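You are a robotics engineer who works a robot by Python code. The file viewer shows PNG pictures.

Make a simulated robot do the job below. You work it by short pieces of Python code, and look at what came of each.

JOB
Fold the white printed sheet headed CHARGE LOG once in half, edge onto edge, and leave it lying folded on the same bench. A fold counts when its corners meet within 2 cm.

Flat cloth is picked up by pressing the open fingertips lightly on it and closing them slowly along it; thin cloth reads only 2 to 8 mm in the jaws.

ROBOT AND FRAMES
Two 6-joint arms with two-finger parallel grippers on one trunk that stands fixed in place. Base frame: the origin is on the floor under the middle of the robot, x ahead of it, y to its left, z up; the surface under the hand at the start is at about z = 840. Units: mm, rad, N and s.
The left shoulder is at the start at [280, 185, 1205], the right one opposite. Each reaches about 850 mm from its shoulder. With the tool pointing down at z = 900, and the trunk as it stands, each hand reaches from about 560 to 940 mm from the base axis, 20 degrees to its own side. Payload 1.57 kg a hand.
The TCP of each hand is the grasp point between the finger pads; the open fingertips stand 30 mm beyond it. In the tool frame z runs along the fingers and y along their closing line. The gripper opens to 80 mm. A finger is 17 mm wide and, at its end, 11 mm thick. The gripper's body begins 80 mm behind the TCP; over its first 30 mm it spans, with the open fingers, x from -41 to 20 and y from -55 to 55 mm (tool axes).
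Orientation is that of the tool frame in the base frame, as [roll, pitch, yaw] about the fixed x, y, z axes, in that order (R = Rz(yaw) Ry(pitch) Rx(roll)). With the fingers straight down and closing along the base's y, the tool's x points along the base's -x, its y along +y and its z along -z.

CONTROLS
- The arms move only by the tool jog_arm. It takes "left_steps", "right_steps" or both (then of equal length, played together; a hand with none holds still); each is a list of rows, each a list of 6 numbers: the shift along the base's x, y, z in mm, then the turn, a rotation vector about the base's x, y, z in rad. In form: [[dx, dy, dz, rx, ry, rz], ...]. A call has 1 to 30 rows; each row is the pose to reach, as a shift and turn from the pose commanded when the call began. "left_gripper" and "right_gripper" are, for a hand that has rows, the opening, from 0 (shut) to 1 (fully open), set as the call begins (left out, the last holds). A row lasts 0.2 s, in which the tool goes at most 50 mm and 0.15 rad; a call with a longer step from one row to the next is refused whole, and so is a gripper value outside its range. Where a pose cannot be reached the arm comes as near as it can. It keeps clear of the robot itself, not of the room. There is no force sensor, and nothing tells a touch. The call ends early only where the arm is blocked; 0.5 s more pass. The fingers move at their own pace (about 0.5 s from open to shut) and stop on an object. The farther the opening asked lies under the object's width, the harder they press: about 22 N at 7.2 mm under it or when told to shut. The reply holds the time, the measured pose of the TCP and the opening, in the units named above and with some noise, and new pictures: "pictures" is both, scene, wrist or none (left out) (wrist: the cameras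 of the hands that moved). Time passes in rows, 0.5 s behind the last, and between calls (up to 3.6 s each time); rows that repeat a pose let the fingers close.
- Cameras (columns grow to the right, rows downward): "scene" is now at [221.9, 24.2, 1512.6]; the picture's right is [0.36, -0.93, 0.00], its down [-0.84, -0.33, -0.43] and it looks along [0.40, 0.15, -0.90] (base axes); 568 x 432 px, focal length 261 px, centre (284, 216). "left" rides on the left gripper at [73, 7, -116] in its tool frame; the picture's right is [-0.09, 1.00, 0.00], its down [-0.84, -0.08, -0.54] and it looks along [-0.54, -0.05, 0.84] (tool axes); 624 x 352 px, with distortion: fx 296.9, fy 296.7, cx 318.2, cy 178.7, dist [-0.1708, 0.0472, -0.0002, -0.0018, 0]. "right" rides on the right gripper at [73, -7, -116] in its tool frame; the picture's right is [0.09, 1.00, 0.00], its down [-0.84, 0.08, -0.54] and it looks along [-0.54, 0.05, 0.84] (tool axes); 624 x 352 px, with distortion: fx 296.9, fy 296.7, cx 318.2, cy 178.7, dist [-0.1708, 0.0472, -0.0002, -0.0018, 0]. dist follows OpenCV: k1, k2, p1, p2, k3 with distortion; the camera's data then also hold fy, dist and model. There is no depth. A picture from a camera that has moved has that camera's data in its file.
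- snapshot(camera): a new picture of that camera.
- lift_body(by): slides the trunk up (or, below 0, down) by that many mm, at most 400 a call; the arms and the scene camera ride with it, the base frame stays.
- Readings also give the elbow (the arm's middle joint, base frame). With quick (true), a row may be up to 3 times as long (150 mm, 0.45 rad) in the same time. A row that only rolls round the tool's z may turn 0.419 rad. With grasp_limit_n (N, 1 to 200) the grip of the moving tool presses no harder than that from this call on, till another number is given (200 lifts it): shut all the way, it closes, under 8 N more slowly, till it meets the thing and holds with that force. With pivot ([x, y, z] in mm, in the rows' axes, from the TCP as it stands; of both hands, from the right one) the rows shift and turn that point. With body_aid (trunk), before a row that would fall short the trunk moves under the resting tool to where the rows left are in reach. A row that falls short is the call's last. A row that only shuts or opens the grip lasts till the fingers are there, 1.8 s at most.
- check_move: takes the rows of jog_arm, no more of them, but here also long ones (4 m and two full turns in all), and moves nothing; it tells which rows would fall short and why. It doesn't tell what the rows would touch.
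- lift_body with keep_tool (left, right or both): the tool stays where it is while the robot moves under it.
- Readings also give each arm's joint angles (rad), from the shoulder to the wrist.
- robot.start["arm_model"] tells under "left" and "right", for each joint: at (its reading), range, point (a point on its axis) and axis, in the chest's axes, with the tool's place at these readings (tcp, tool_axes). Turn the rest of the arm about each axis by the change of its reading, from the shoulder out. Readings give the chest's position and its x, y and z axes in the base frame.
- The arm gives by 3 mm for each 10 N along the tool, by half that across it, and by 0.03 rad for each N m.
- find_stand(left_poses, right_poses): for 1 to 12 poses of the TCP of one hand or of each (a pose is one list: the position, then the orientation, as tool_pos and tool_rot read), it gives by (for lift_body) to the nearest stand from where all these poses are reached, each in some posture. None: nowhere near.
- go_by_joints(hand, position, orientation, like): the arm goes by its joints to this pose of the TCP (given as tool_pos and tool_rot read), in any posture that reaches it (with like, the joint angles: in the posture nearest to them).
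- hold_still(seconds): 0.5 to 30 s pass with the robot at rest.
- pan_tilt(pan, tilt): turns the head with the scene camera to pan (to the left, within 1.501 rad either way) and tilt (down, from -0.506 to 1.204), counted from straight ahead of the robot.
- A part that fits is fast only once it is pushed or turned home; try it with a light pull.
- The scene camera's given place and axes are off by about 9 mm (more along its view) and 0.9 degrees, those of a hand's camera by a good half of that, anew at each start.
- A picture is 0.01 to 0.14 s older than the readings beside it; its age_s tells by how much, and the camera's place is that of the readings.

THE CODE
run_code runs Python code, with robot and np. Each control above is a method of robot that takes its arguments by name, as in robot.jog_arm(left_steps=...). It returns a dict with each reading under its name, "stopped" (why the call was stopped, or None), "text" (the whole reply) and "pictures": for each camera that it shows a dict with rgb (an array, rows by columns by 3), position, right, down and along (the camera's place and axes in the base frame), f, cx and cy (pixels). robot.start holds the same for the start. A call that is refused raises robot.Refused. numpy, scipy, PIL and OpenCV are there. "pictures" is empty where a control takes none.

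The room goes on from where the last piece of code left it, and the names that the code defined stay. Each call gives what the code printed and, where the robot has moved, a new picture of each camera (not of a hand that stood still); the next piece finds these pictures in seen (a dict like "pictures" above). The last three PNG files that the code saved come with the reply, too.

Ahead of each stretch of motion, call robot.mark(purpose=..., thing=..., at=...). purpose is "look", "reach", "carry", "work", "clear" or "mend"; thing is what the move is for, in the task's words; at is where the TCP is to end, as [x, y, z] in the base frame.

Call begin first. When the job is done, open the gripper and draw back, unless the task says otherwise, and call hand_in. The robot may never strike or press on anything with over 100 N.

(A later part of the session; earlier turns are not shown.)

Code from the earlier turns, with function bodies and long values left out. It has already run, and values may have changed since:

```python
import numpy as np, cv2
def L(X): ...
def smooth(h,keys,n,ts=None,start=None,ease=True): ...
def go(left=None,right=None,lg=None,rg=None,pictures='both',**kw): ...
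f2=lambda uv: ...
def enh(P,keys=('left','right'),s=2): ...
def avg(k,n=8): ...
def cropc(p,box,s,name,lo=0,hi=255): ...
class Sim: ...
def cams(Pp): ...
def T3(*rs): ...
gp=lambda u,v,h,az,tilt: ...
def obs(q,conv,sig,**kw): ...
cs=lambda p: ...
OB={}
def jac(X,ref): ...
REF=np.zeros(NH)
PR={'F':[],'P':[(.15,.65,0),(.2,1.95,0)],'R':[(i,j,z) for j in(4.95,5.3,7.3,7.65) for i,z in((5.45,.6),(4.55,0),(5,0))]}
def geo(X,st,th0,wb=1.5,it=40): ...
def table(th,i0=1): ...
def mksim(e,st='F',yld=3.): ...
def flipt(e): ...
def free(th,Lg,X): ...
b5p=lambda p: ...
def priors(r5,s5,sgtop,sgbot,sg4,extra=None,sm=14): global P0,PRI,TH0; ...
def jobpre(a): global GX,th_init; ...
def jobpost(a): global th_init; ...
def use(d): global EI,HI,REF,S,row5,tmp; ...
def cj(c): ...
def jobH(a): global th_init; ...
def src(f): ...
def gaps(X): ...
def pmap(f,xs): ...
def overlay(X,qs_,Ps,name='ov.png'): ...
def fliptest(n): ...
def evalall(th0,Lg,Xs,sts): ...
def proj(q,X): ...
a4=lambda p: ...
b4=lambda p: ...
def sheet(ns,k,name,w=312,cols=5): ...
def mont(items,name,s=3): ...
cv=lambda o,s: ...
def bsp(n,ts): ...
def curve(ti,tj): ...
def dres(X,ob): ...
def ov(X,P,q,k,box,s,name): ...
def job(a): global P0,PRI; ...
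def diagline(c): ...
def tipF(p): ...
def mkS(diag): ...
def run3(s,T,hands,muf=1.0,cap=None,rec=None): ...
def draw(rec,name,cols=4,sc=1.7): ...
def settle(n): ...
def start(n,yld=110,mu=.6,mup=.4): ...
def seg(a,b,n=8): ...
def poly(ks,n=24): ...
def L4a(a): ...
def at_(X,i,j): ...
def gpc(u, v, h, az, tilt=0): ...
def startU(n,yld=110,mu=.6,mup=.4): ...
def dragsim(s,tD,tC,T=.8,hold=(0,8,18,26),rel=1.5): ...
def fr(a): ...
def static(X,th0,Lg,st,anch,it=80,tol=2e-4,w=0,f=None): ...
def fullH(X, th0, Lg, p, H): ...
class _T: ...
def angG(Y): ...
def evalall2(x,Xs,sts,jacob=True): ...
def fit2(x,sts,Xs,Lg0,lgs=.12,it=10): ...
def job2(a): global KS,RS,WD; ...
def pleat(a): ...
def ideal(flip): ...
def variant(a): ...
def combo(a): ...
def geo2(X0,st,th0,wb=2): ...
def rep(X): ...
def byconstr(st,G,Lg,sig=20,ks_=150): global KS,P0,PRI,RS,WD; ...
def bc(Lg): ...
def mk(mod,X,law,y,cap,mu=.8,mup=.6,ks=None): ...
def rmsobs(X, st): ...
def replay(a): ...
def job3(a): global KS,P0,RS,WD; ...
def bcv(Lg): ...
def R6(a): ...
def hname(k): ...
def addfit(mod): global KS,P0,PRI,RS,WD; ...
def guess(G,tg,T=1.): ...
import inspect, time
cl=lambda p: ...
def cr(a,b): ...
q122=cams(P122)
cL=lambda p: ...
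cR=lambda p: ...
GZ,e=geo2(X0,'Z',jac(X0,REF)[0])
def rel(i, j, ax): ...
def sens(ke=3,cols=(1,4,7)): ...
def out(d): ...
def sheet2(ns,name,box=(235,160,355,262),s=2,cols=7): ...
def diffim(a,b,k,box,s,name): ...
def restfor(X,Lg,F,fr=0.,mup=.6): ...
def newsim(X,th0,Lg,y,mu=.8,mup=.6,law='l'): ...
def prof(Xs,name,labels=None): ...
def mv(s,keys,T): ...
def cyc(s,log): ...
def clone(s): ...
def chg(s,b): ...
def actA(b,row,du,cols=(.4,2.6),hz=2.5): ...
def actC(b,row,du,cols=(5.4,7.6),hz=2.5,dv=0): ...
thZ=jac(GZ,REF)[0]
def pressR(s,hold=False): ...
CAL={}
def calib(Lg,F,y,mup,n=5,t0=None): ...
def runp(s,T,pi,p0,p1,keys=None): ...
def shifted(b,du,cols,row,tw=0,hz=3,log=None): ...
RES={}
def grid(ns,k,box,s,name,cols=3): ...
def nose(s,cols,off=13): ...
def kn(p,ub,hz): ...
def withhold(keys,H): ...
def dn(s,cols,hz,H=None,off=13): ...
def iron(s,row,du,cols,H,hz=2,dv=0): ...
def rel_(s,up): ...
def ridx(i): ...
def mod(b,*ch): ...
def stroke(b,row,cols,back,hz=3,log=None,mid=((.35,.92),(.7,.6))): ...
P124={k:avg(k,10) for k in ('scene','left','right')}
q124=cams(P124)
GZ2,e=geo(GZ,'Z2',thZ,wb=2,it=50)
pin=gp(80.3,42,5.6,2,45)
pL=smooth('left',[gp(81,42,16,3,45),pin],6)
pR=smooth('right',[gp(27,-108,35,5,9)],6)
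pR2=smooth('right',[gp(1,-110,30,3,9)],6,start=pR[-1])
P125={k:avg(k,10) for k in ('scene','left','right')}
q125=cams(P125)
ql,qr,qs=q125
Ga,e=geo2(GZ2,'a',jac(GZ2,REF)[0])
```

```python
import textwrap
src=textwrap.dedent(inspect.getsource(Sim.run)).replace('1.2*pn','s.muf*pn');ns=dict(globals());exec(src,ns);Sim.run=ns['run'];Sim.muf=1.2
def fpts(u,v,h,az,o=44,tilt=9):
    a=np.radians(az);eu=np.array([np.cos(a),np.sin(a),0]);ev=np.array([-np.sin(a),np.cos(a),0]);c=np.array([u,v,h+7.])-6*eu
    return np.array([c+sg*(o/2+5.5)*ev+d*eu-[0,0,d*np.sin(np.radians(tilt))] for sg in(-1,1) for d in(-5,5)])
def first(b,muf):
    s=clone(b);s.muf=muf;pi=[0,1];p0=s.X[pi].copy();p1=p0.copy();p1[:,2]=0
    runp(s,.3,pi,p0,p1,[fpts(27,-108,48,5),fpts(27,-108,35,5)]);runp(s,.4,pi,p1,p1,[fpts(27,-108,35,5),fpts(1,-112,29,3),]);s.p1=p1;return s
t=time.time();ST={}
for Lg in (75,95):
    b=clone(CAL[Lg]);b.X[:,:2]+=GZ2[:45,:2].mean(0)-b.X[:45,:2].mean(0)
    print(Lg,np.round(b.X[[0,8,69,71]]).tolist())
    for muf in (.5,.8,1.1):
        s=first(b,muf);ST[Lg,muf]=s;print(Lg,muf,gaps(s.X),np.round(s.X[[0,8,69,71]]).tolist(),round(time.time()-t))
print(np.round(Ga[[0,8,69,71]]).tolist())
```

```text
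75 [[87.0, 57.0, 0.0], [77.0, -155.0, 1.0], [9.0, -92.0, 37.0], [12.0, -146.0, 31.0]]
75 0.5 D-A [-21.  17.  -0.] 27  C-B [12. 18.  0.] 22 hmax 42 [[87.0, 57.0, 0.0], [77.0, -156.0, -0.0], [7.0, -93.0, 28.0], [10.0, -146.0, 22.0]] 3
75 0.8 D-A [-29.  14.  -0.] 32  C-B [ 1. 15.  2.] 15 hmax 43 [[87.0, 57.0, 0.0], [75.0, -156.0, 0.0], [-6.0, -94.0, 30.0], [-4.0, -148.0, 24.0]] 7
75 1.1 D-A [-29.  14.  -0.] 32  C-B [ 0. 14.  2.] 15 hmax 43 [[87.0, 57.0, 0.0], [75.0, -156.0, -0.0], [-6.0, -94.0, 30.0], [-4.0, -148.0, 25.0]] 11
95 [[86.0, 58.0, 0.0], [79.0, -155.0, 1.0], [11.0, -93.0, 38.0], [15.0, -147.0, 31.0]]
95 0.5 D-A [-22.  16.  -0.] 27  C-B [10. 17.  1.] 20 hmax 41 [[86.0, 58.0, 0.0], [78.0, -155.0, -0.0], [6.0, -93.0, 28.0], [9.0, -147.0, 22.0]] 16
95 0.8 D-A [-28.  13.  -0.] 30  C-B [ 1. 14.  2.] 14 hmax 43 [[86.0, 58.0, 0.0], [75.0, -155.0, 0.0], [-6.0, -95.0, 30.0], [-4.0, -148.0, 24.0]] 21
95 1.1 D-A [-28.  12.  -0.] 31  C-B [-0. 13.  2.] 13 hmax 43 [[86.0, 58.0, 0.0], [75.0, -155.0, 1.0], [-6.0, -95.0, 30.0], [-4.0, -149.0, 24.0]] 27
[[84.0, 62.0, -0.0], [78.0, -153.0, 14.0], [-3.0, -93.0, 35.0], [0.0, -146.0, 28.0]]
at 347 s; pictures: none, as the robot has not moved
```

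```python
def cont(b,path,log=None,back=True):
    s=clone(b);pi=[0,1];ks=[fpts(1,-112,29,3)]+[fpts(*p) for p in path]
    for a,b_ in zip(ks,ks[1:]):
        runp(s,.3,pi,s.p1,s.p1,[a,b_])
        if log is not None: log.append(s.X.copy())
    s.Xe=s.X.copy();u,v,h,az=path[-1]
    if back:
        runp(s,.7,pi,s.p1,s.p1,[ks[-1],fpts(u+10,v,14,az),fpts(u+28,v,28,az),fpts(u+42,v,42,az),fpts(u+45,v,62,az)]);s.run(.3)
    return s
t=time.time()
PT_={'p1':[(-25,-115,20,1),(-45,-117,10,0),(-58,-118,3.5,0)],'p2':[(-10,-113,18,2),(-30,-115,9,0),(-60,-118,4,0)],'p3':[(-8,-113,14,2),(-20,-115,5,0),(-62,-118,3.5,0)]}
for nm,path in PT_.items():
    for key in ((75,.8),(95,.8)):
        log=[];s=cont(ST[key],path,log);print(nm,key,gaps(s.Xe),'|',gaps(s.X),round(time.time()-t));print(chg(s,ST[key]));RES[nm,key[0]]=s
        if key[0]==75: prof(log+[s.X],nm+'.png')
```

```text
p1 (75, 0.8) D-A [-56.  -1.  18.] 59  C-B [-56.  -0.  -8.] 57 hmax 59 | D-A [-30.  14.   0.] 33  C-B [-7. 13.  3.] 15 hmax 47 9
r4    0    0    0   -1   -8   -7   -3  -10 |d   0   0   0   0   0   0   0   0 |c   0   0   0   0   0   0   0
r5    0    0    0    0    0  -15  -28  -25 |d   0   0   0   0   0   0   0   0 |c   0   0   0   0   0   0   0
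r6    0    0    0    2   36   91   82   84 |d   0   0   0   0   0   0   0   0 |c   0   0   0   0   0   0   0
r7    0    0    0    0  -23  -28  -41  -14 |d   0   0   0   0   0   0   0   0 |c   0   0   0   0   0   0   0
p1 (95, 0.8) D-A [-47. -11.  22.] 53  C-B [-58.  -8.  -5.] 59 hmax 64 | D-A [-23.  10.  -0.] 25  C-B [-8.  9.  2.] 12 hmax 47 22
r4    0    0    0    0    0   -3   -6  -12 |d   0   0   0   0   0   0   0   0 |c   0   0   0   0   0   0   0
r5    0    0    0    0    0  -11  -29  -24 |d   0   0   0   0   0   0   0   0 |c   0   0   0   0   0   0   0
r6    0    0    0    8   47   88   90   89 |d   0   0   0   0   0   0   0   0 |c   0   0   0   0   0   0   0
r7    0    0    0    0   -5  -24  -29  -20 |d   0   0   0   0   0   0   0   0 |c   0   0   0   0   0   0   0
p2 (75, 0.8) D-A [-72.   7.  10.] 73  C-B [-56.   2.   2.] 56 hmax 61 | D-A [-27.  15.  -0.] 31  C-B [-3. 14.  3.] 15 hmax 46 33
r4    0    0    0   -1   -8   -7   -3  -10 |d   0   0   0   0   0   0   0   0 |c   0   0   0   0   0   0   0
r5    0    0    0    0   -4  -16  -26  -21 |d   0   0   0   0   0   0   0   0 |c   0   0   0   0   0   0   0
r6    0    0    0    4   39   79   83   83 |d   0   0   0   0   0   0   0   0 |c   0   0   0   0   0   0   0
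r7    0    0    0    0  -30  -35  -47  -15 |d   0   0   0   0   0   0   0   0 |c   0   0   0   0   0   0   0
p2 (95, 0.8) D-A [-66.   2.  20.] 69  C-B [-50.  12.   0.] 52 hmax 68 | D-A [-22.  10.  -0.] 24  C-B [-8.  9.  2.] 12 hmax 48 50
r4    0    0    0    0    0   -3   -7  -17 |d   0   0   0   0   0   0   0   0 |c   0   0   0   0   0   0   0
r5    0    0    0    0   -2  -18  -28  -28 |d   0   0   0   0   0   0   0   0 |c   0   0   0   0   0   0   0
r6    0    0    0   20   53   89   94   93 |d   0   0   0   0   0   0   0   0 |c   0   0   0   0   0   0   0
r7    0    0    0    0  -31  -36  -56  -22 |d   0   0   0   0   0   0   0   0 |c   0   0   0   0   0   0   0
p3 (75, 0.8) D-A [-58.  -4.   5.] 58  C-B [-34.  24.   7.] 42 hmax 59 | D-A [-22.  18.   0.] 29  C-B [10. 21.  0.] 23 hmax 42 58
r4    0    0    0   -1   -8   -7   -3  -10 |d   0   0   0   0   0   0   0   0 |c   0   0   0   0   0   0   0
r6    0    0    0    9   39   64   48   47 |d   0   0   0   0   0   0   0   0 |c   0   0   0   0   0   0   0
r7    0    0    0    0  -27  -45  -67  -51 |d   0   0   0   0   0   0   0   0 |c   0   0   0   0   0   0   0
p3 (95, 0.8) D-A [-32. -25.   2.] 40  C-B [-56. -15. -11.] 59 hmax 47 | D-A [-18.  10.   0.] 21  C-B [-5.  8.  2.] 10 hmax 43 73
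r4    0    0    0    0    0   -3   -7  -14 |d   0   0   0   0   0   0   0   0 |c   0   0   0   0   0   0   0
r6    0    0    0   20   47   82   80   92 |d   0   0   0   0   0   0   0   0 |c   0   0   0   0   0   0   0
r7    0    0    0    0  -30  -47  -56  -53 |d   0   0   0   0   0   0   0   0 |c   0   0   0   0   0   0   0
at 347 s; pictures: p1.png, p2.png, p3.png
```

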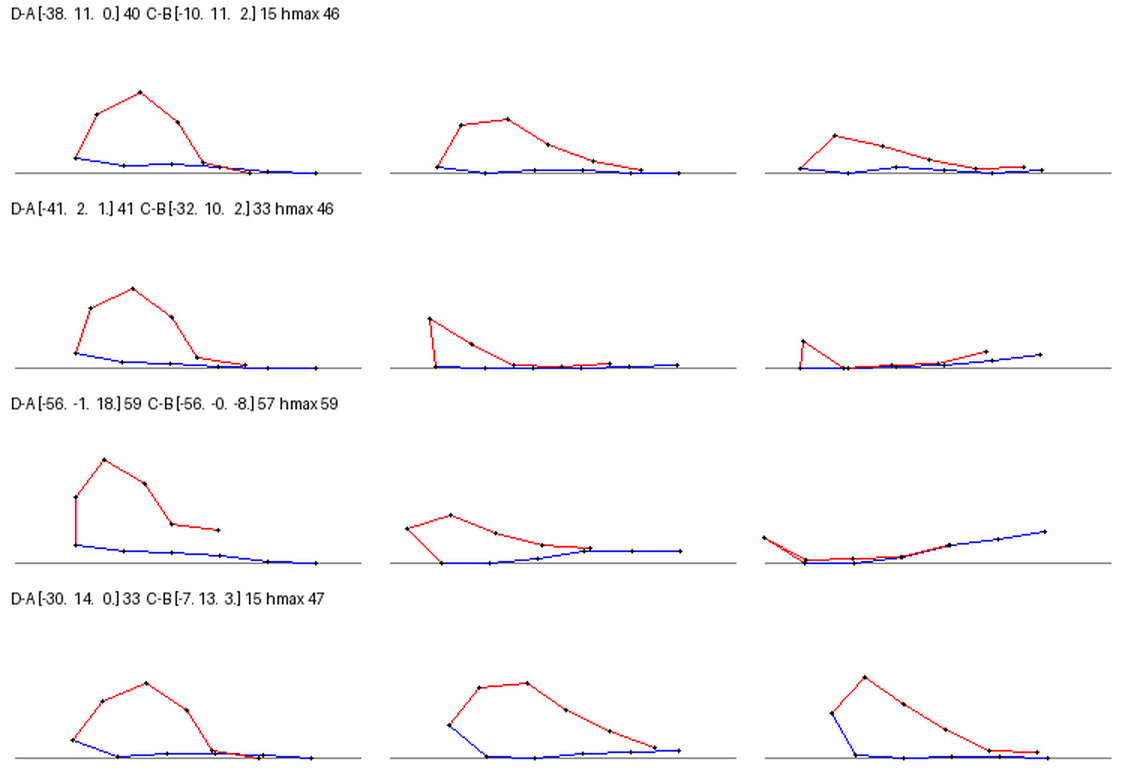

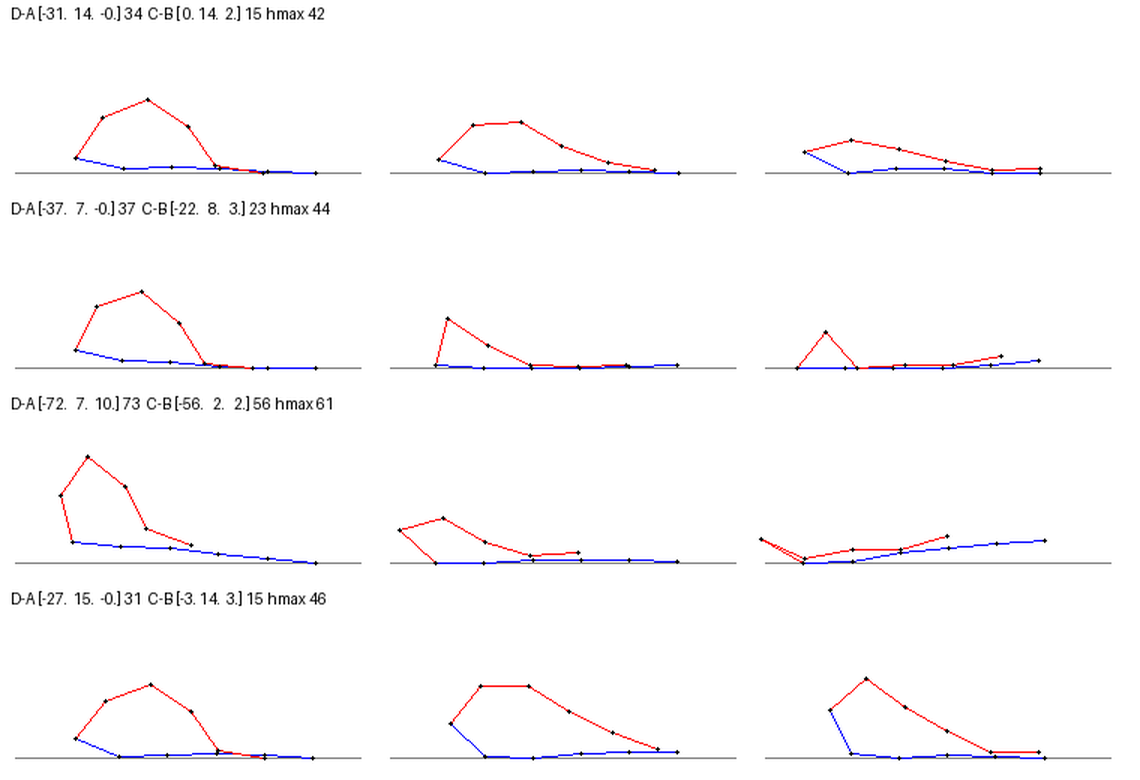

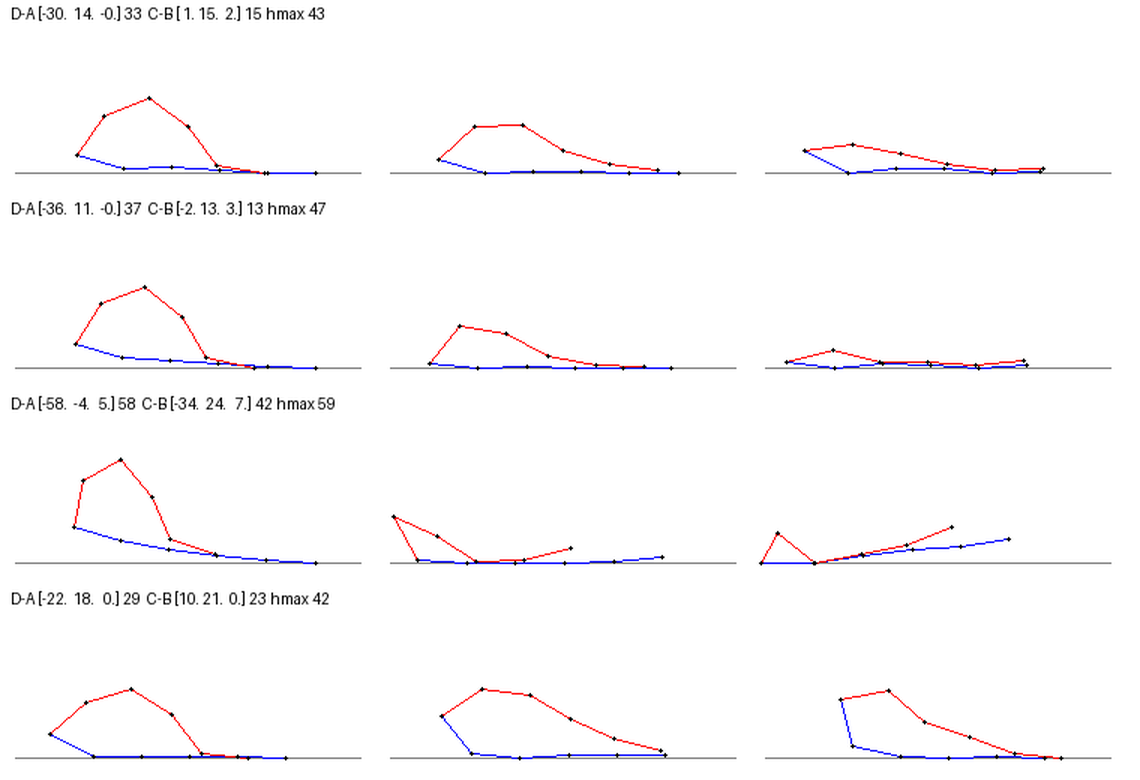

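```python
pR=smooth('right',[gp(-15,-113,19.5,2,9),gp(-36,-115,12,0,9)],8)
r=go(right=pR,pictures=None)
P126={k:avg(k,10) for k in ('scene','left','right')}
q126=cams(P126);enh(P126)
cropc(P126['scene'],(240,170,340,255),10,'scene.png')
```

```text
t 349.5 stopped None chest [279.6, -0.8, 1272.8]
left tip [72.87 38.68  7.17] err [-1.25 -3.17  1.39] rot err mrad [ 2.22  8.69 -0.4 ] open 13.0 q [0.384, 1.408, 0.0, 1.422, 0.321, 1.084, 0.138]
right tip [ -41.61 -114.65   12.76] err [0.29 0.12 0.77] rot err mrad [ 7.5  -3.08 -0.11] open 43.7 q [-0.62, 1.145, 0.0, 1.738, -0.035, 0.41, -0.101]
at 350 s; pictures: scene, right, left.png, right.png, scene.png
```

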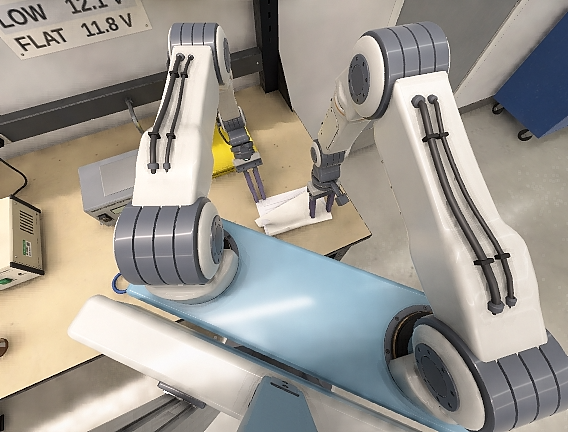

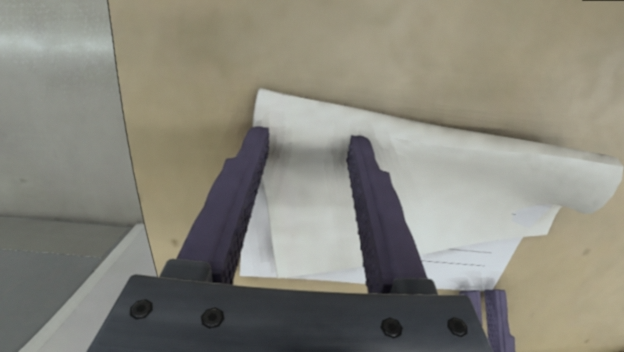

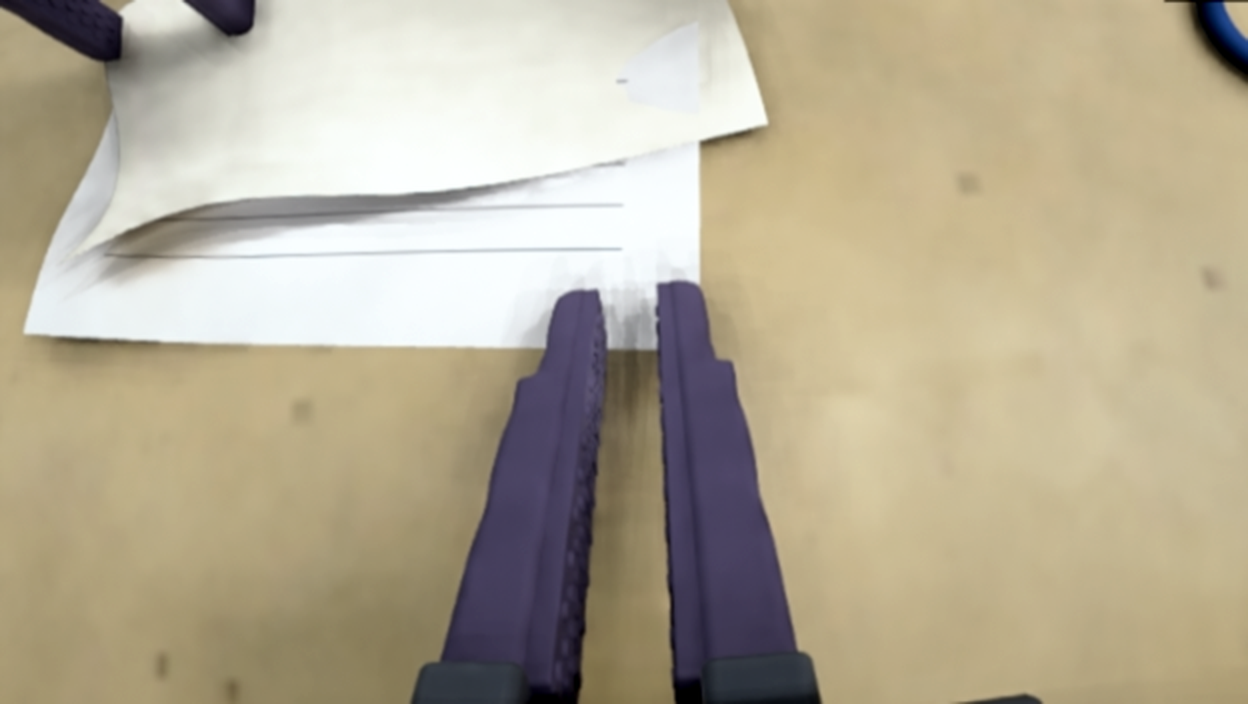

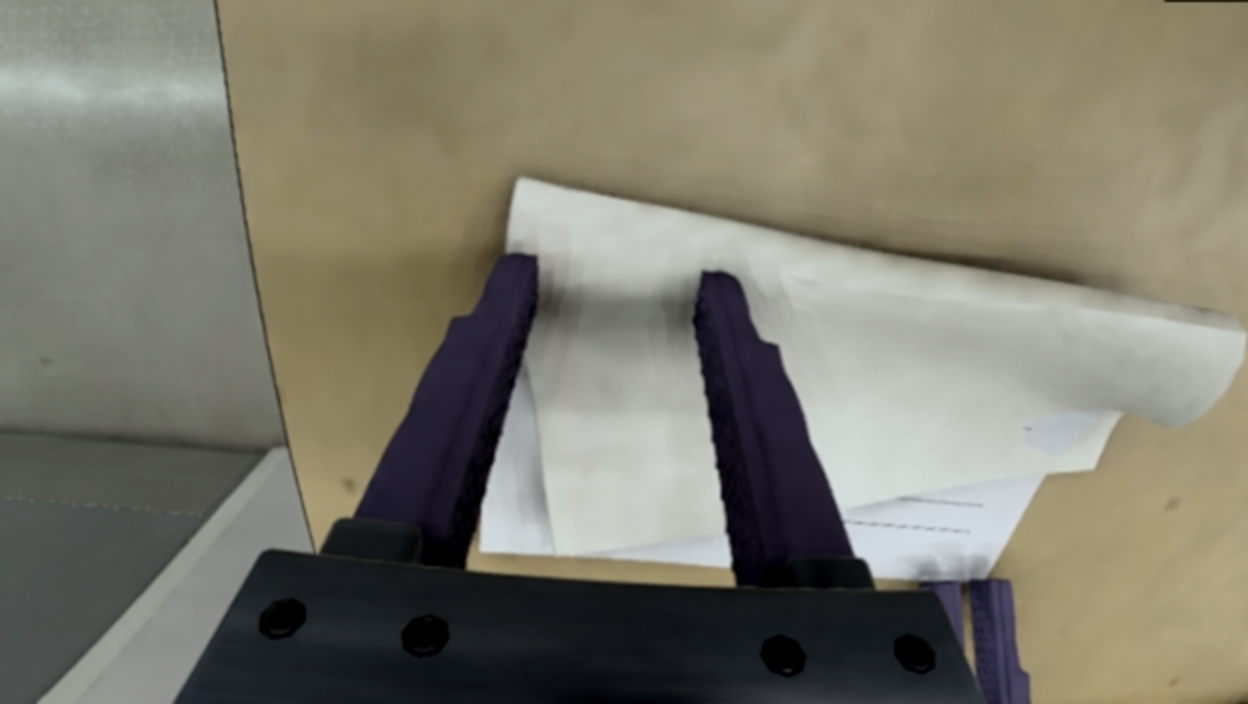

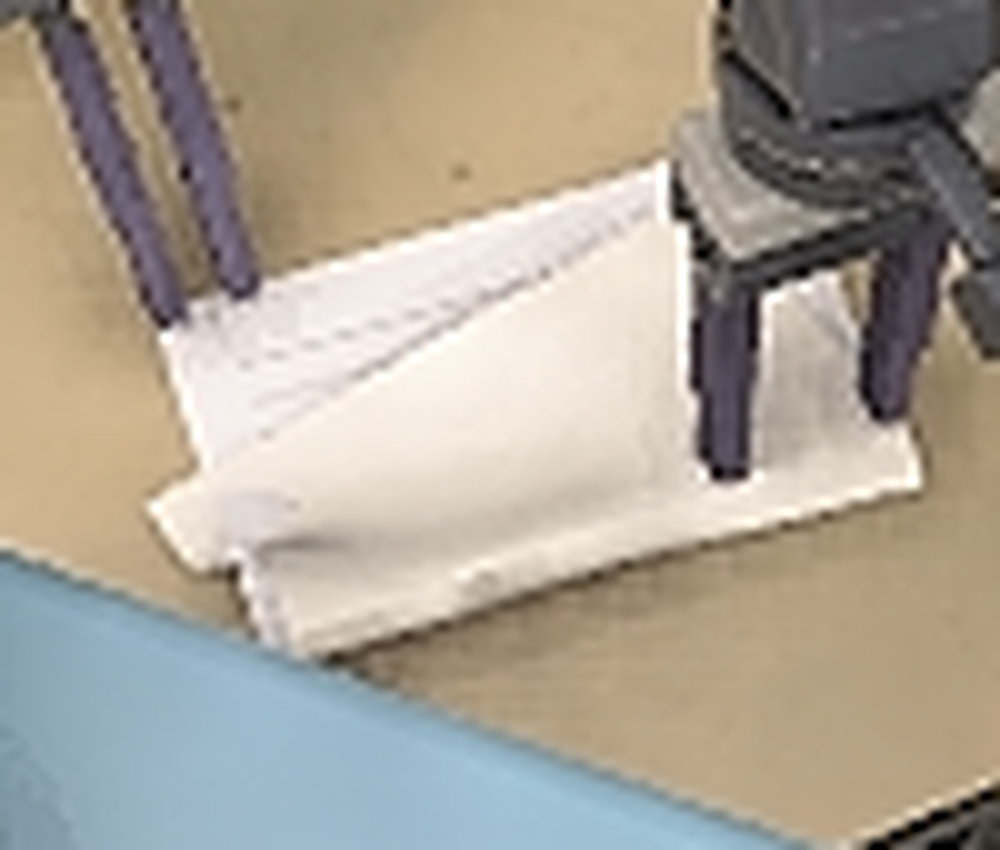

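```python
ql,qr,qs=q126
print('C',T3((qr,f2((556,555))),(ql,f2((72,255)))),'B',T3((qr,f2((480,552))),(ql,f2((24,333)))),'D',T3((qr,f2((1094,469))),(ql,f2((767,125))),(qs,cs((148,505)))),'fr',T3((qr,f2((522,177))),(qs,cs((920,485)))))
OB['b']=obs(ql,f2,1.2,B=(24,333),C=(72,255),D=(767,125),tf=[(120,232),(170,213),(230,199),(320,195),(420,191),(520,180),(620,160),(730,133)],tr=[(108,80),(118,140),(112,195),(95,228)],tl=[(733,15),(752,70)],bf=[(150,340),(330,346),(500,348),(630,350)],br=[(100,145),(65,215),(40,280)],bl=[(699,160),(700,260)])\
 +obs(qr,f2,1.3,B=(480,552),C=(556,555),D=(1094,469),si=[(600,194),(700,213),(800,235),(900,254),(1000,272),(1100,290),(1200,308)],tl=[(1243,335),(1235,375),(1210,410),(1180,426),(1150,420),(1120,413),(1105,440)],tr=[(520,180),(512,200),(507,240),(528,380),(540,450),(548,510)],tf=[(620,549),(720,534),(860,507),(950,488),(1060,473)],bf=[(520,553),(650,561),(720,566),(900,579)],bl=[(1030,500),(1000,555)])\
 +obs(qs,cs,2.2,D=(148,505),tf=[(250,440),(400,360),(550,272),(660,218)],bf=[(300,272),(450,225),(650,168)],si=[(400,635),(550,582),(700,540),(850,505)])
PR['b']=[(0.2,.3,0),(0.2,1.1,0)]
log=[];cont(ST[75,.8],[(-15,-113,19.5,2),(-36,-115,12,0)],log,back=False);X0=log[-1];print('model',gaps(X0))
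Gb,e=geo2(X0,'b',jac(X0,REF)[0]);print(e);rep(Gb)
prof([X0,Gb],'m.png')
ov(Gb,P126,qr,'right',(230,70,624,300),4,'right.png');ov(Gb,P126,qs,'scene',(240,170,340,255),10,'scene.png')
```

```text
C (array([  48.2, -128.3,   24.3]), [3.5, 3.5]) B (array([  65.7, -158.7,    9.4]), [1.4, 1.4]) D (array([17.6, 80.4,  3.8]), [3.1, 1.2, 2.3]) fr (array([ -65.4, -147.9,   -4.3]), [0.2, 0.2])
model D-A [-38.   8.   0.] 38  C-B [-23.   8.   3.] 24 hmax 44
1.1685246665799551
D-A [-65.  24.   5.] 70  C-B [-17.  29.  14.] 37 hmax 56
r2    9    9    9    9    9    8    8    4 |d   1   0   0  -3  -4  -5  -7  -5 |c   0   0   0   2   4   6   5
r3   11   11   11   13   16   18   20   17 |d  -1   1   0   0  -2  -5  -9 -12 |c   0  -1  -2  -1   2   5   8
r4  -21  -24  -27  -30  -31  -28  -21   -9 |d  -3  -4  -4  -3  -1   1   5   8 |c   3   3   1   0  -1  -3  -5
r5   85   88   92   95  100  107  116  123 |d   1   1   3   6  11  18  19  18 |c   0  -1  -3  -5  -9 -14 -14
r6   67   71   76   87   98  108   95   82 |d   7  10  21  26  35  -1  -1 -15 |c  -5  -6 -14 -18 -24   2   3
r7   73   84   46   37   12  -10  -11   -8 |d  26 -36  13  -1 -32  -2 -11  -4 |c -18  30  -4   9  -2   3  -1
r8   12   -3  -13  -12  -11  -21  -29  -40 |d -58   0   1 -31 -18 -22 -20  20 |c  -3  40  -6   8  10  11  12
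r9  -25  -18   -2  -23  -23  -22  -12  -14 |d   9  23 -61 -18 -20  -6  18  -7 |c -10  25  17   7   9   1  13
[[82, 56, 0], [54, 58, 0], [26, 60, 0], [-1, 62, 4], [-27, 64, 14], [-55, 66, 14], [-59, 65, 41], [-36, 63, 56], [-16, 66, 36], [-10, 72, 9], [17, 80, 5]]
[[78, 3, 3], [51, 5, 0], [23, 7, 0], [-5, 9, 4], [-31, 10, 14], [-58, 12, 11], [-62, 11, 39], [-36, 10, 48], [-15, 16, 31], [7, 21, 16], [29, 27, 1]]
[[74, -51, 3], [47, -49, 0], [19, -47, 0], [-9, -45, 3], [-35, -44, 13], [-62, -41, 8], [-63, -43, 36], [-36, -41, 29], [-18, -34, 10], [9, -29, 3], [35, -25, 13]]
[[70, -105, 5], [43, -103, 2], [15, -101, 0], [-13, -99, 1], [-40, -97, 8], [-67, -94, 3], [-59, -97, 29], [-36, -92, 13], [-11, -87, 3], [16, -83, 9], [37, -77, 27]]
[[66, -159, 9], [38, -157, 7], [11, -155, 3], [-17, -153, 0], [-45, -150, 1], [-73, -147, 0], [-53, -149, 20], [-28, -145, 9], [-1, -140, 3], [25, -134, 9], [49, -130, 23]]
at 350 s; pictures: m.png, right.png, scene.png
```

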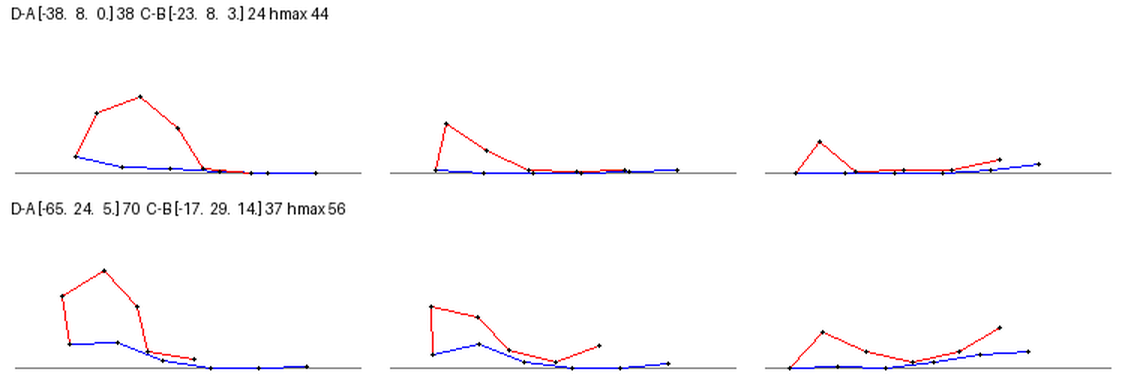

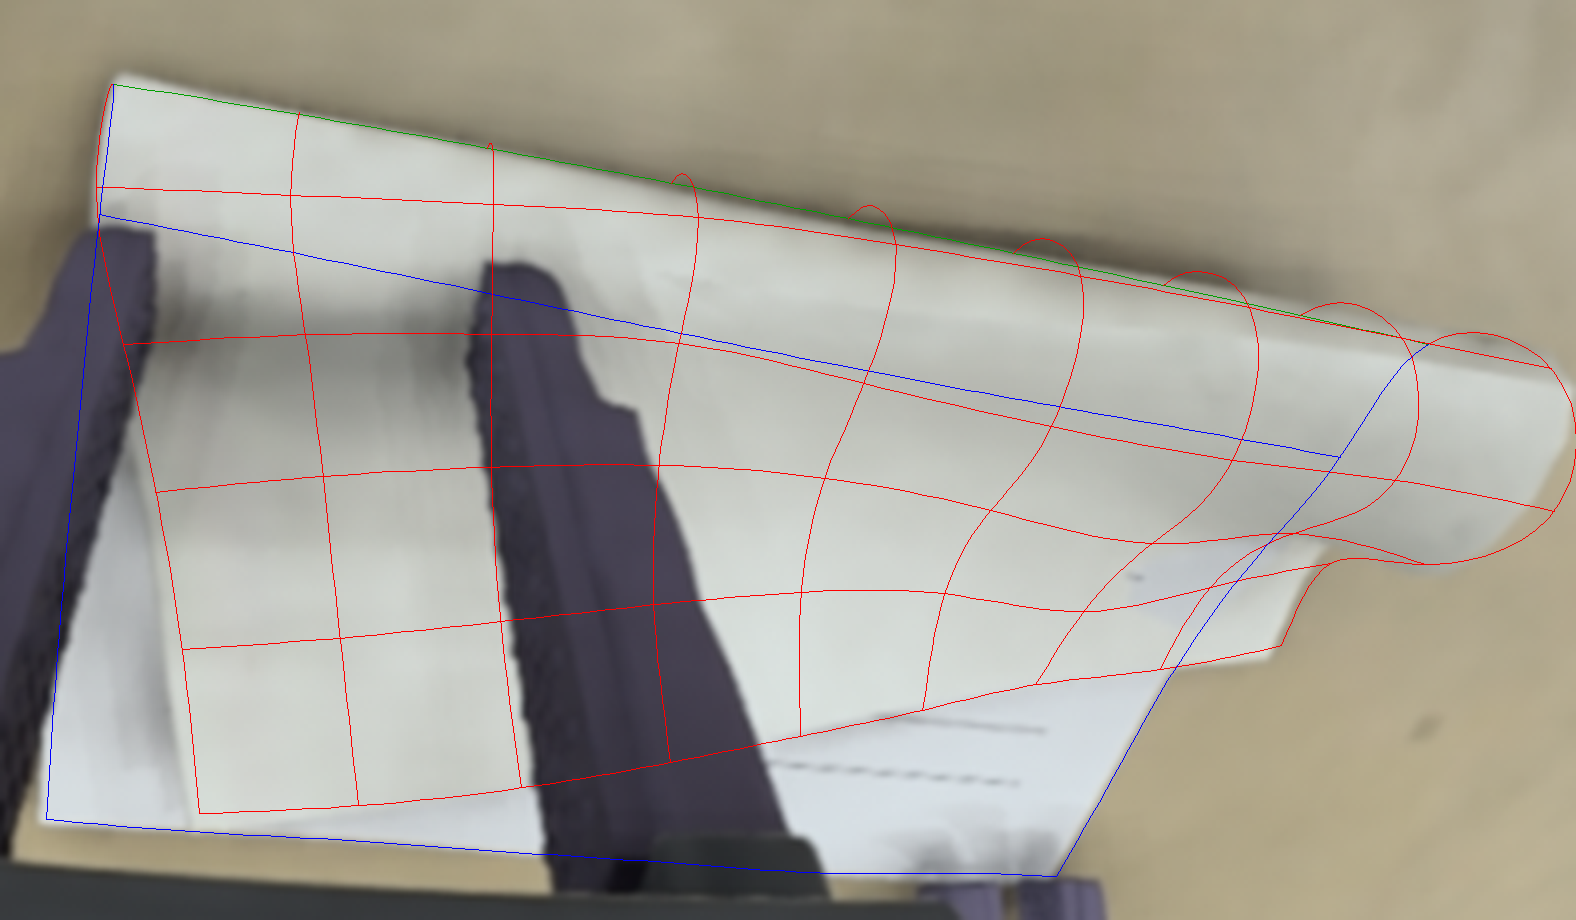

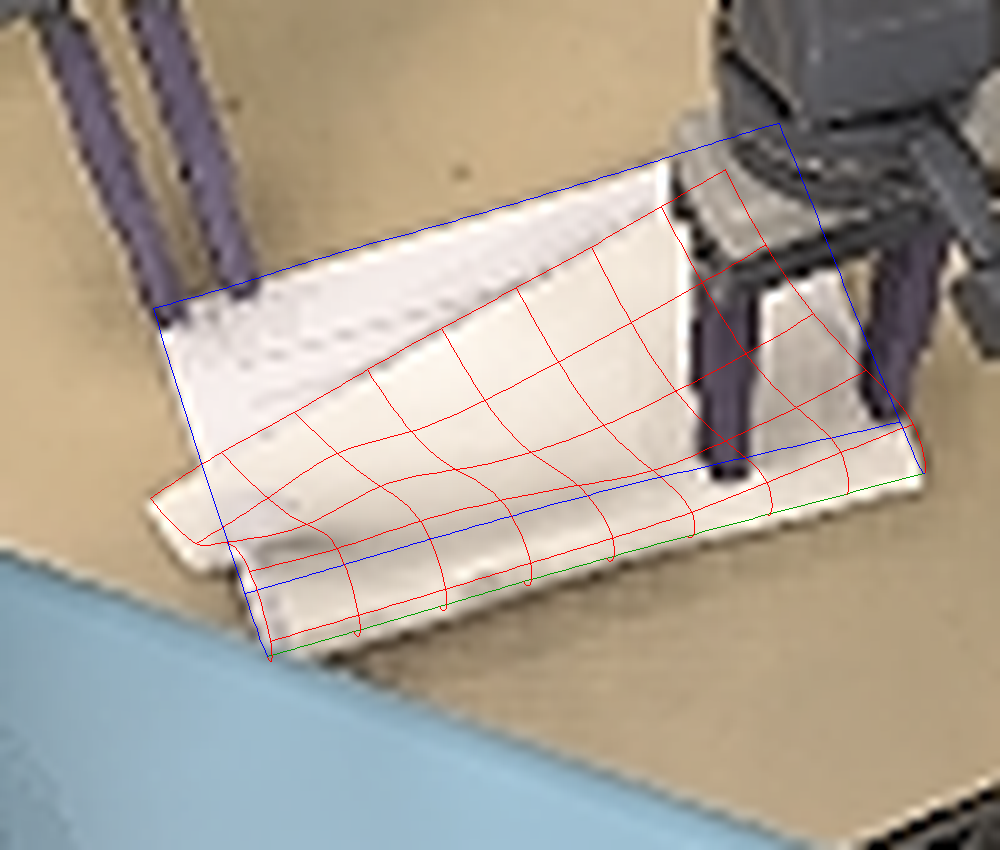

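```python
cropc(P126['right'],(230,70,624,300),4,'right.png',130,235)
cropc(P126['left'],(0,0,400,190),4,'left.png',140,255)
best=[]
for r1 in (6.2,6.4,6.6,6.8):
  for r2 in (6.3,6.6,6.9):
    PR['b']=[(0.2,.3,0),(0.2,1.1,0),(r1,7.7,14),(r2,5.7,14)]
    X,e=geo(Gb,'b',jac(X0,REF)[0],wb=2,it=15);best.append((abs(at_(X,r1,7.7)[0]+50)+abs(at_(X,r2,5.7)[0]+50),r1,r2,round(e,2),np.round(at_(X,r1,7.7)),np.round(at_(X,r2,5.7)),X))
best.sort(key=lambda a:a[0])
for b_ in best[:5]: print(b_[:6])
Gb2=best[0][6];rep(Gb2);prof([Gb2],'m.png')
```

```text
(np.float64(6.437414686425541), 6.2, 6.3, np.float64(1.32), array([ -45., -141.,   13.]), array([-49., -87.,  17.]))
(np.float64(7.894123659530791), 6.2, 6.6, np.float64(1.24), array([ -47., -141.,   14.]), array([-45., -86.,  15.]))
(np.float64(10.460577979713356), 6.4, 6.3, np.float64(1.3), array([ -40., -139.,   13.]), array([-49., -87.,  17.]))
(np.float64(10.678712571299023), 6.4, 6.6, np.float64(1.21), array([ -43., -140.,   14.]), array([-46., -86.,  15.]))
(np.float64(14.860648399845225), 6.2, 6.9, np.float64(1.21), array([ -47., -142.,   15.]), array([-38., -85.,  14.]))
D-A [-65.  25.   4.] 70  C-B [-17.  30.  17.] 39 hmax 57
r2    2    1    0    1    2    3    6    4 |d  -2  -1   1   0   0   0  -5  -4 |c   2   1   0   0   0   4   2
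r3   14   12   13   13   11    6    4    7 |d  -4   2   0  -3  -8  -7   0   0 |c   4  -1   0   2   6   6   0
r4    3    0   -8  -12  -10   -6   -3   -1 |d  -3 -10 -10  -6   0   4   2   5 |c   8   7   4   1   1   3  -2
r5   71   81   90   97  103  111  126  135 |d   4   4   4   7  15  25  18  17 |c  -2  -2  -3  -6 -12 -19 -14
r6   62   65   69   80   91  100   90   71 |d   8  10  23  31  39   3 -10 -18 |c  -6  -7 -16 -22 -29  -2   8
r7   76   85   45   34    4  -34  -38  -29 |d  22 -36  16  -6 -49 -15  -4  -5 |c -15  31  -4  11   8   0  -2
r8    9   -3  -17  -15   -8   -1   -3   -1 |d -54  -3  -3 -39  -6  -7  -3   6 |c  -2  45  -6   3   2   2  -3
r9  -22  -17   -1  -22  -28  -39  -46  -49 |d   4  20 -71 -15 -22 -14   2  11 |c  -7  29  18  10  14  10   0
[[82, 56, 0], [54, 58, 0], [26, 60, 0], [-2, 62, 1], [-29, 63, 8], [-56, 65, 15], [-59, 62, 43], [-35, 60, 57], [-17, 64, 36], [-10, 72, 10], [17, 81, 4]]
[[78, 2, 3], [50, 4, 0], [23, 6, 0], [-5, 8, 0], [-32, 10, 6], [-60, 12, 9], [-61, 9, 36], [-34, 7, 46], [-14, 14, 29], [8, 21, 14], [31, 29, 1]]
[[74, -52, 3], [47, -50, 0], [19, -48, 0], [-9, -46, 0], [-36, -44, 5], [-64, -42, 3], [-61, -45, 30], [-34, -42, 22], [-16, -33, 3], [11, -28, 1], [35, -24, 14]]
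[[70, -106, 5], [43, -104, 2], [15, -102, 0], [-13, -100, 0], [-41, -98, 0], [-69, -96, -1], [-53, -97, 21], [-35, -91, 1], [-7, -86, 1], [20, -81, 3], [36, -77, 25]]
[[66, -159, 9], [38, -157, 7], [11, -156, 3], [-17, -154, 0], [-45, -152, 0], [-73, -150, 1], [-49, -149, 15], [-24, -145, 3], [3, -140, 5], [30, -134, 6], [49, -129, 26]]
at 350 s; pictures: right.png, left.png, m.png
```

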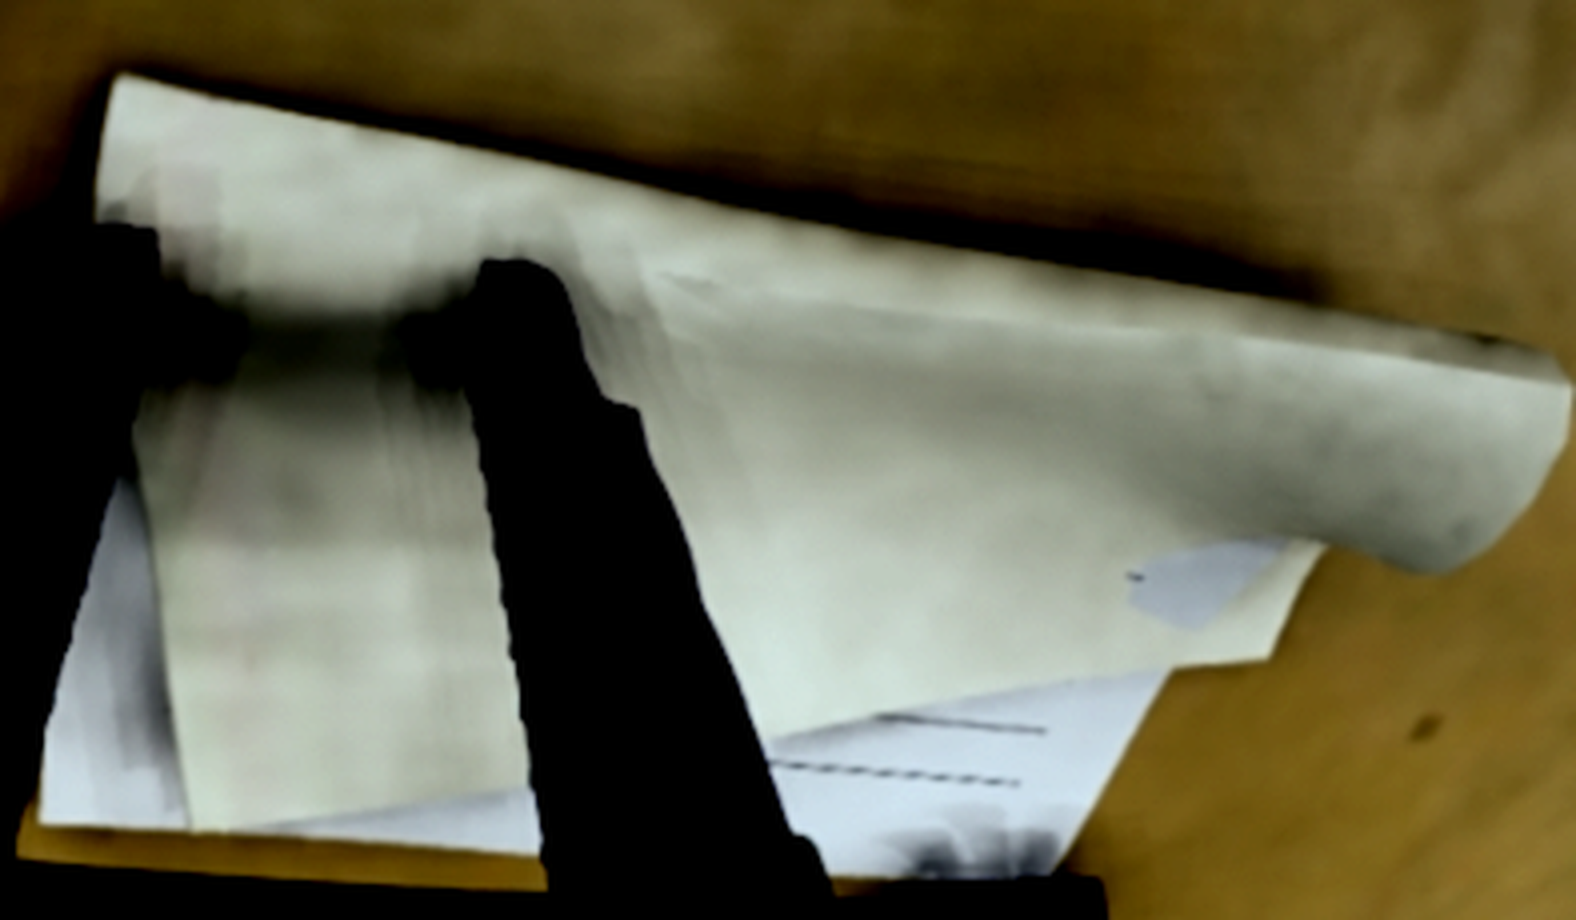

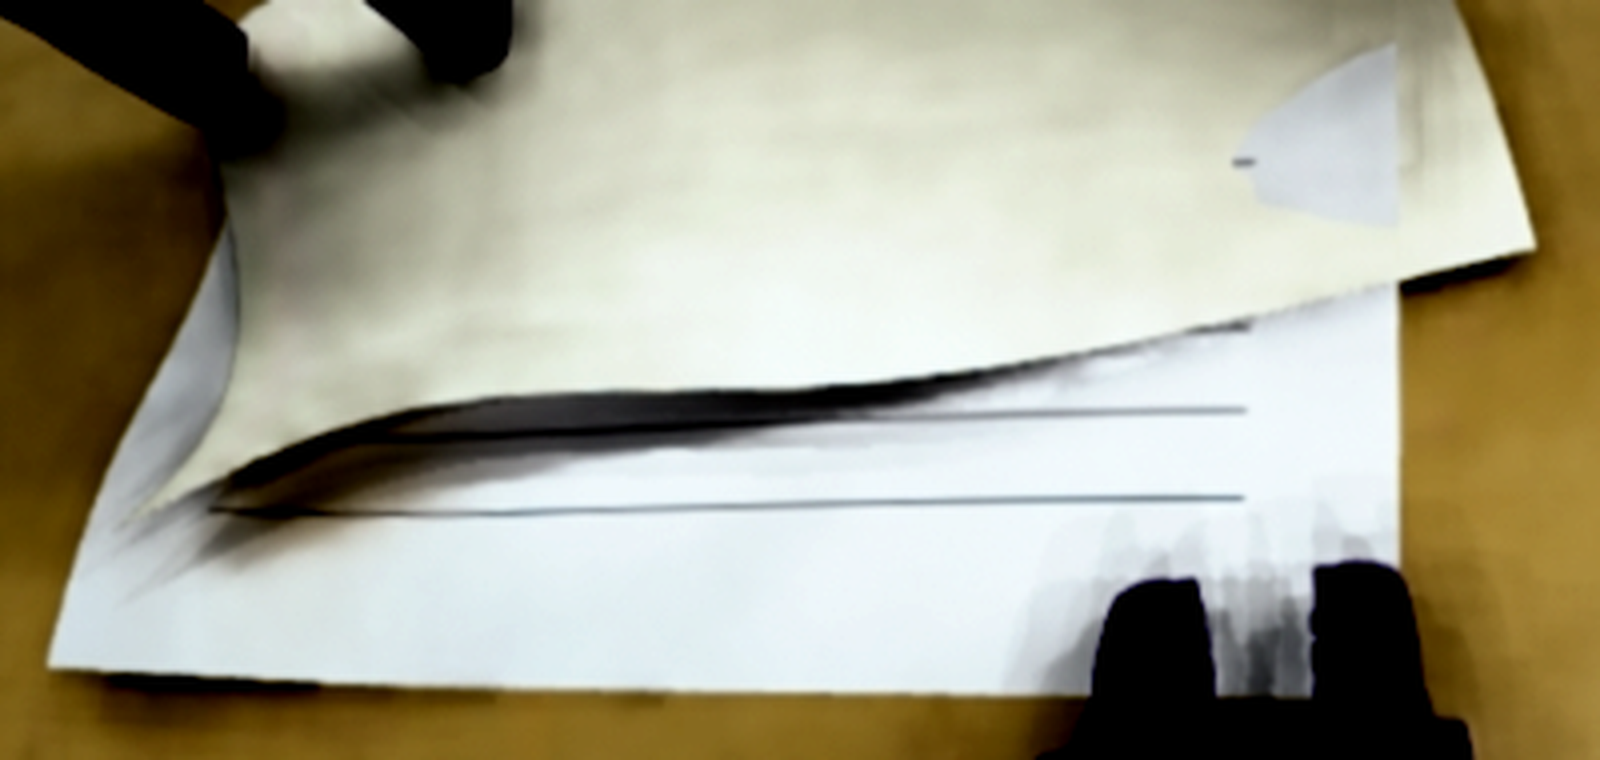

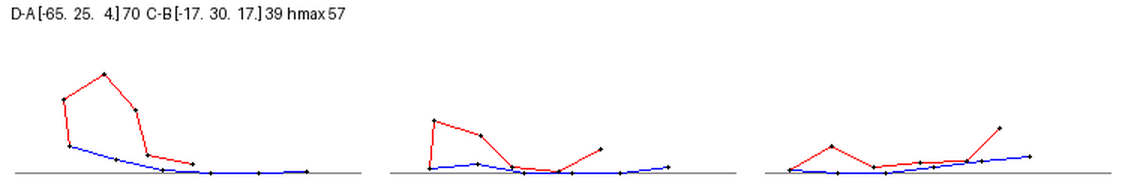

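```python
def run2(s,T,fpath=None,pins=None,rad=3.):
    S=s.S;dt=s.dt;m=S.m[0];N=int(T/dt);T_=S.T;cand=None
    for it in range(N):
        X,V=s.X,s.V
        e=X[S.E[:,1]]-X[S.E[:,0]];l=np.sqrt((e*e).sum(1));e/=l[:,None]
        dv=((V[S.E[:,1]]-V[S.E[:,0]])*e).sum(1)
        F=S.SE@(e*(s.ks*(l-S.l0)+m*150*dv)[:,None])
        th,G=S.ang(X);th=th+2*np.pi*np.round((s.prev-th)/(2*np.pi));s.prev=th
        s.th0=np.clip(s.th0,th-s.yld,th+s.yld);d=th-s.th0;tau=s.k*(np.sin(d) if s.law=='q' else d)
        F-=S.SH@(G*tau[None,:,None]).reshape(-1,3);F[:,2]-=9810*m
        V=(V+dt*F/m)*(1-s.damp*dt)
        if it%8==0: s.pairs()
        if pins is not None: pi,px=pins(it/N)
        Wm,nn=s.C;gp_=((Wm@X)*nn).sum(1)-s.t if len(Wm) else np.zeros(0);mu=np.full(len(Wm),s.mup);vf=np.zeros((len(Wm),3))
        if fpath is not None:
            c0=fpath(it/N);c1=fpath((it+1)/N)
            if it%8==0:
                a,b,c=X[T_[:,0]],X[T_[:,1]],X[T_[:,2]];e1=b-a;e2=c-a;n=cr(e1,e2);n2=(n*n).sum(1);g1=cr(e2,n)/n2[:,None];g2=cr(n,e1)/n2[:,None]
                w1=c0@g1.T-(a*g1).sum(1);w2=c0@g2.T-(a*g2).sum(1);w=np.stack([1-w1-w2,w1,w2],-1);w=np.maximum(w,0);w/=w.sum(-1,keepdims=True)
                P=(w[...,None]*X[T_][None]).sum(2);r=np.linalg.norm(P-c0[:,None],axis=2)+np.where(S.I[T_].min(1)>=s.side,0,1e3);j=r.argmin(1);k=np.nonzero(r[np.arange(len(c0)),j]<rad+2)[0]
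                Wf=np.zeros((len(k),S.n));Wf[np.arange(len(k))[:,None],T_[j[k]]]=w[k,j[k]];nf=P[k,j[k]]-c0[k];nf/=np.linalg.norm(nf,axis=1)[:,None]+1e-9
            if len(k):
                Wm=np.vstack([Wm,Wf]);nn=np.vstack([nn,nf]);gp_=np.r_[gp_,((Wf@X-c0[k])*nf).sum(1)-rad];mu=np.r_[mu,np.full(len(k),s.muf)];vf=np.vstack([vf,(c1[k]-c0[k])/dt])
        lam=np.zeros((len(Wm),3));lf=np.zeros_like(V)
        if len(Wm):
            if it%8==0 or True: wi=1/(np.abs(Wm)@np.abs(Wm).sum(0))
            bias=nn*np.where(gp_>0,gp_/dt,.05*gp_/dt)[:,None]-vf
        for k_ in range(4):
            if len(Wm):
                p=lam-(Wm@V+bias)*wi[:,None]*1.3;pn=(p*nn).sum(1);pt=p-pn[:,None]*nn;pn=np.maximum(pn,0)
                pt*=np.minimum(1,mu*pn/(np.sqrt((pt*pt).sum(1))+1e-9))[:,None];p=pn[:,None]*nn+pt;V+=Wm.T@(p-lam);lam=p
            p=lf-V;p[:,2]-=X[:,2]/dt;p[:,2]=np.maximum(p[:,2],0)
            p[:,:2]*=np.minimum(1,s.mu*p[:,2]/(np.hypot(p[:,0],p[:,1])+1e-9))[:,None];V+=p-lf;lf=p
        if pins is not None: V[pi]=(px-X[pi])/dt*.2
        s.V=V;s.X=X+dt*V
    s.time+=T;return s
Sim.side=4
def tips(u,v,h,az,o=44,tilt=9):
    T,R=gp(u,v,h,az,tilt)
    g=[[x,sg*(o/2+5.5),z] for sg in(-1,1) for x,z in((-5.5,27),(0,27),(5.5,27),(5.5,20),(5.5,12))]
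    return np.array([L(T+R@np.array(p)) for p in g])
def seg(s,T,a,b,pin=None):
    A,B=tips(*a),tips(*b);pins=None
    if pin is not None: pins=lambda x:(np.array(pin[0]),pin[1]+(pin[2]-pin[1])*x)
    return run2(s,T,lambda x:A+(B-A)*x,pins)
def replay(b,muf,mup=.5):
    s=clone(b);s.X[:,:2]+=GZ2[:45,:2].mean(0)-s.X[:45,:2].mean(0);s.muf=muf;s.mup=mup;pi=[0,1];p0=s.X[pi].copy();p1=p0.copy();p1[:,2]=0
    seg(s,.25,(27,-108,46,5),(27,-108,35,5),(pi,p0,p1));seg(s,.35,(27,-108,35,5),(1,-112,29,3),(pi,p1,p1));s.Xa=s.X.copy()
    p2=p1+[[-2,-5,0],[-3.6,-5,0]];pm=(p1+p2)/2
    seg(s,.25,(1,-112,29,3),(-15,-113,19.5,2),(pi,p1,p1));seg(s,.35,(-15,-113,19.5,2),(-35.6,-114.6,12.8,0),(pi,p1,p2));s.pin2=(pi,p2,p2);return s
t=time.time();RP={}
for Lg in (75,95):
  for muf in (.5,.7,1.0):
    s=replay(CAL[Lg],muf);RP[Lg,muf]=s;print(Lg,muf,gaps(s.Xa),'|',gaps(s.X),round(time.time()-t))
print(gaps(Ga),'|',gaps(Gb2))
prof([RP[95,m_].X for m_ in(.5,.7,1.0)]+[Gb2],'m.png')
```

```text
75 0.5 D-A [-21.  17.  -0.] 27  C-B [12. 18. -0.] 22 hmax 41 | D-A [-22.  18.   0.] 28  C-B [ 5. 14.  3.] 15 hmax 39 5
75 0.7 D-A [-21.  17.  -0.] 27  C-B [12. 18. -0.] 21 hmax 40 | D-A [-23.  17.  -0.] 29  C-B [ 6. 14.  2.] 15 hmax 39 10
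75 1.0 D-A [-26.  15.  -0.] 30  C-B [ 5. 16.  0.] 16 hmax 41 | D-A [-26.  18.  -0.] 31  C-B [ 6. 15.  2.] 17 hmax 41 15
95 0.5 D-A [-21.  17.  -0.] 27  C-B [12. 17.  1.] 21 hmax 41 | D-A [-22.  15.  -0.] 27  C-B [ 5. 13.  5.] 15 hmax 39 22
95 0.7 D-A [-25.  14.  -0.] 29  C-B [ 4. 15.  1.] 15 hmax 42 | D-A [-22.  15.  -0.] 27  C-B [ 6. 13.  4.] 15 hmax 40 27
95 1.0 D-A [-28.  12.  -0.] 30  C-B [-1. 12.  2.] 13 hmax 44 | D-A [-37.  15.  -0.] 40  C-B [-2. 15.  6.] 16 hmax 45 33
D-A [-30.  13.   0.] 33  C-B [ 2. 17. -2.] 18 hmax 42 | D-A [-65.  25.   4.] 70  C-B [-17.  30.  17.] 39 hmax 57
at 350 s; pictures: m.png
```

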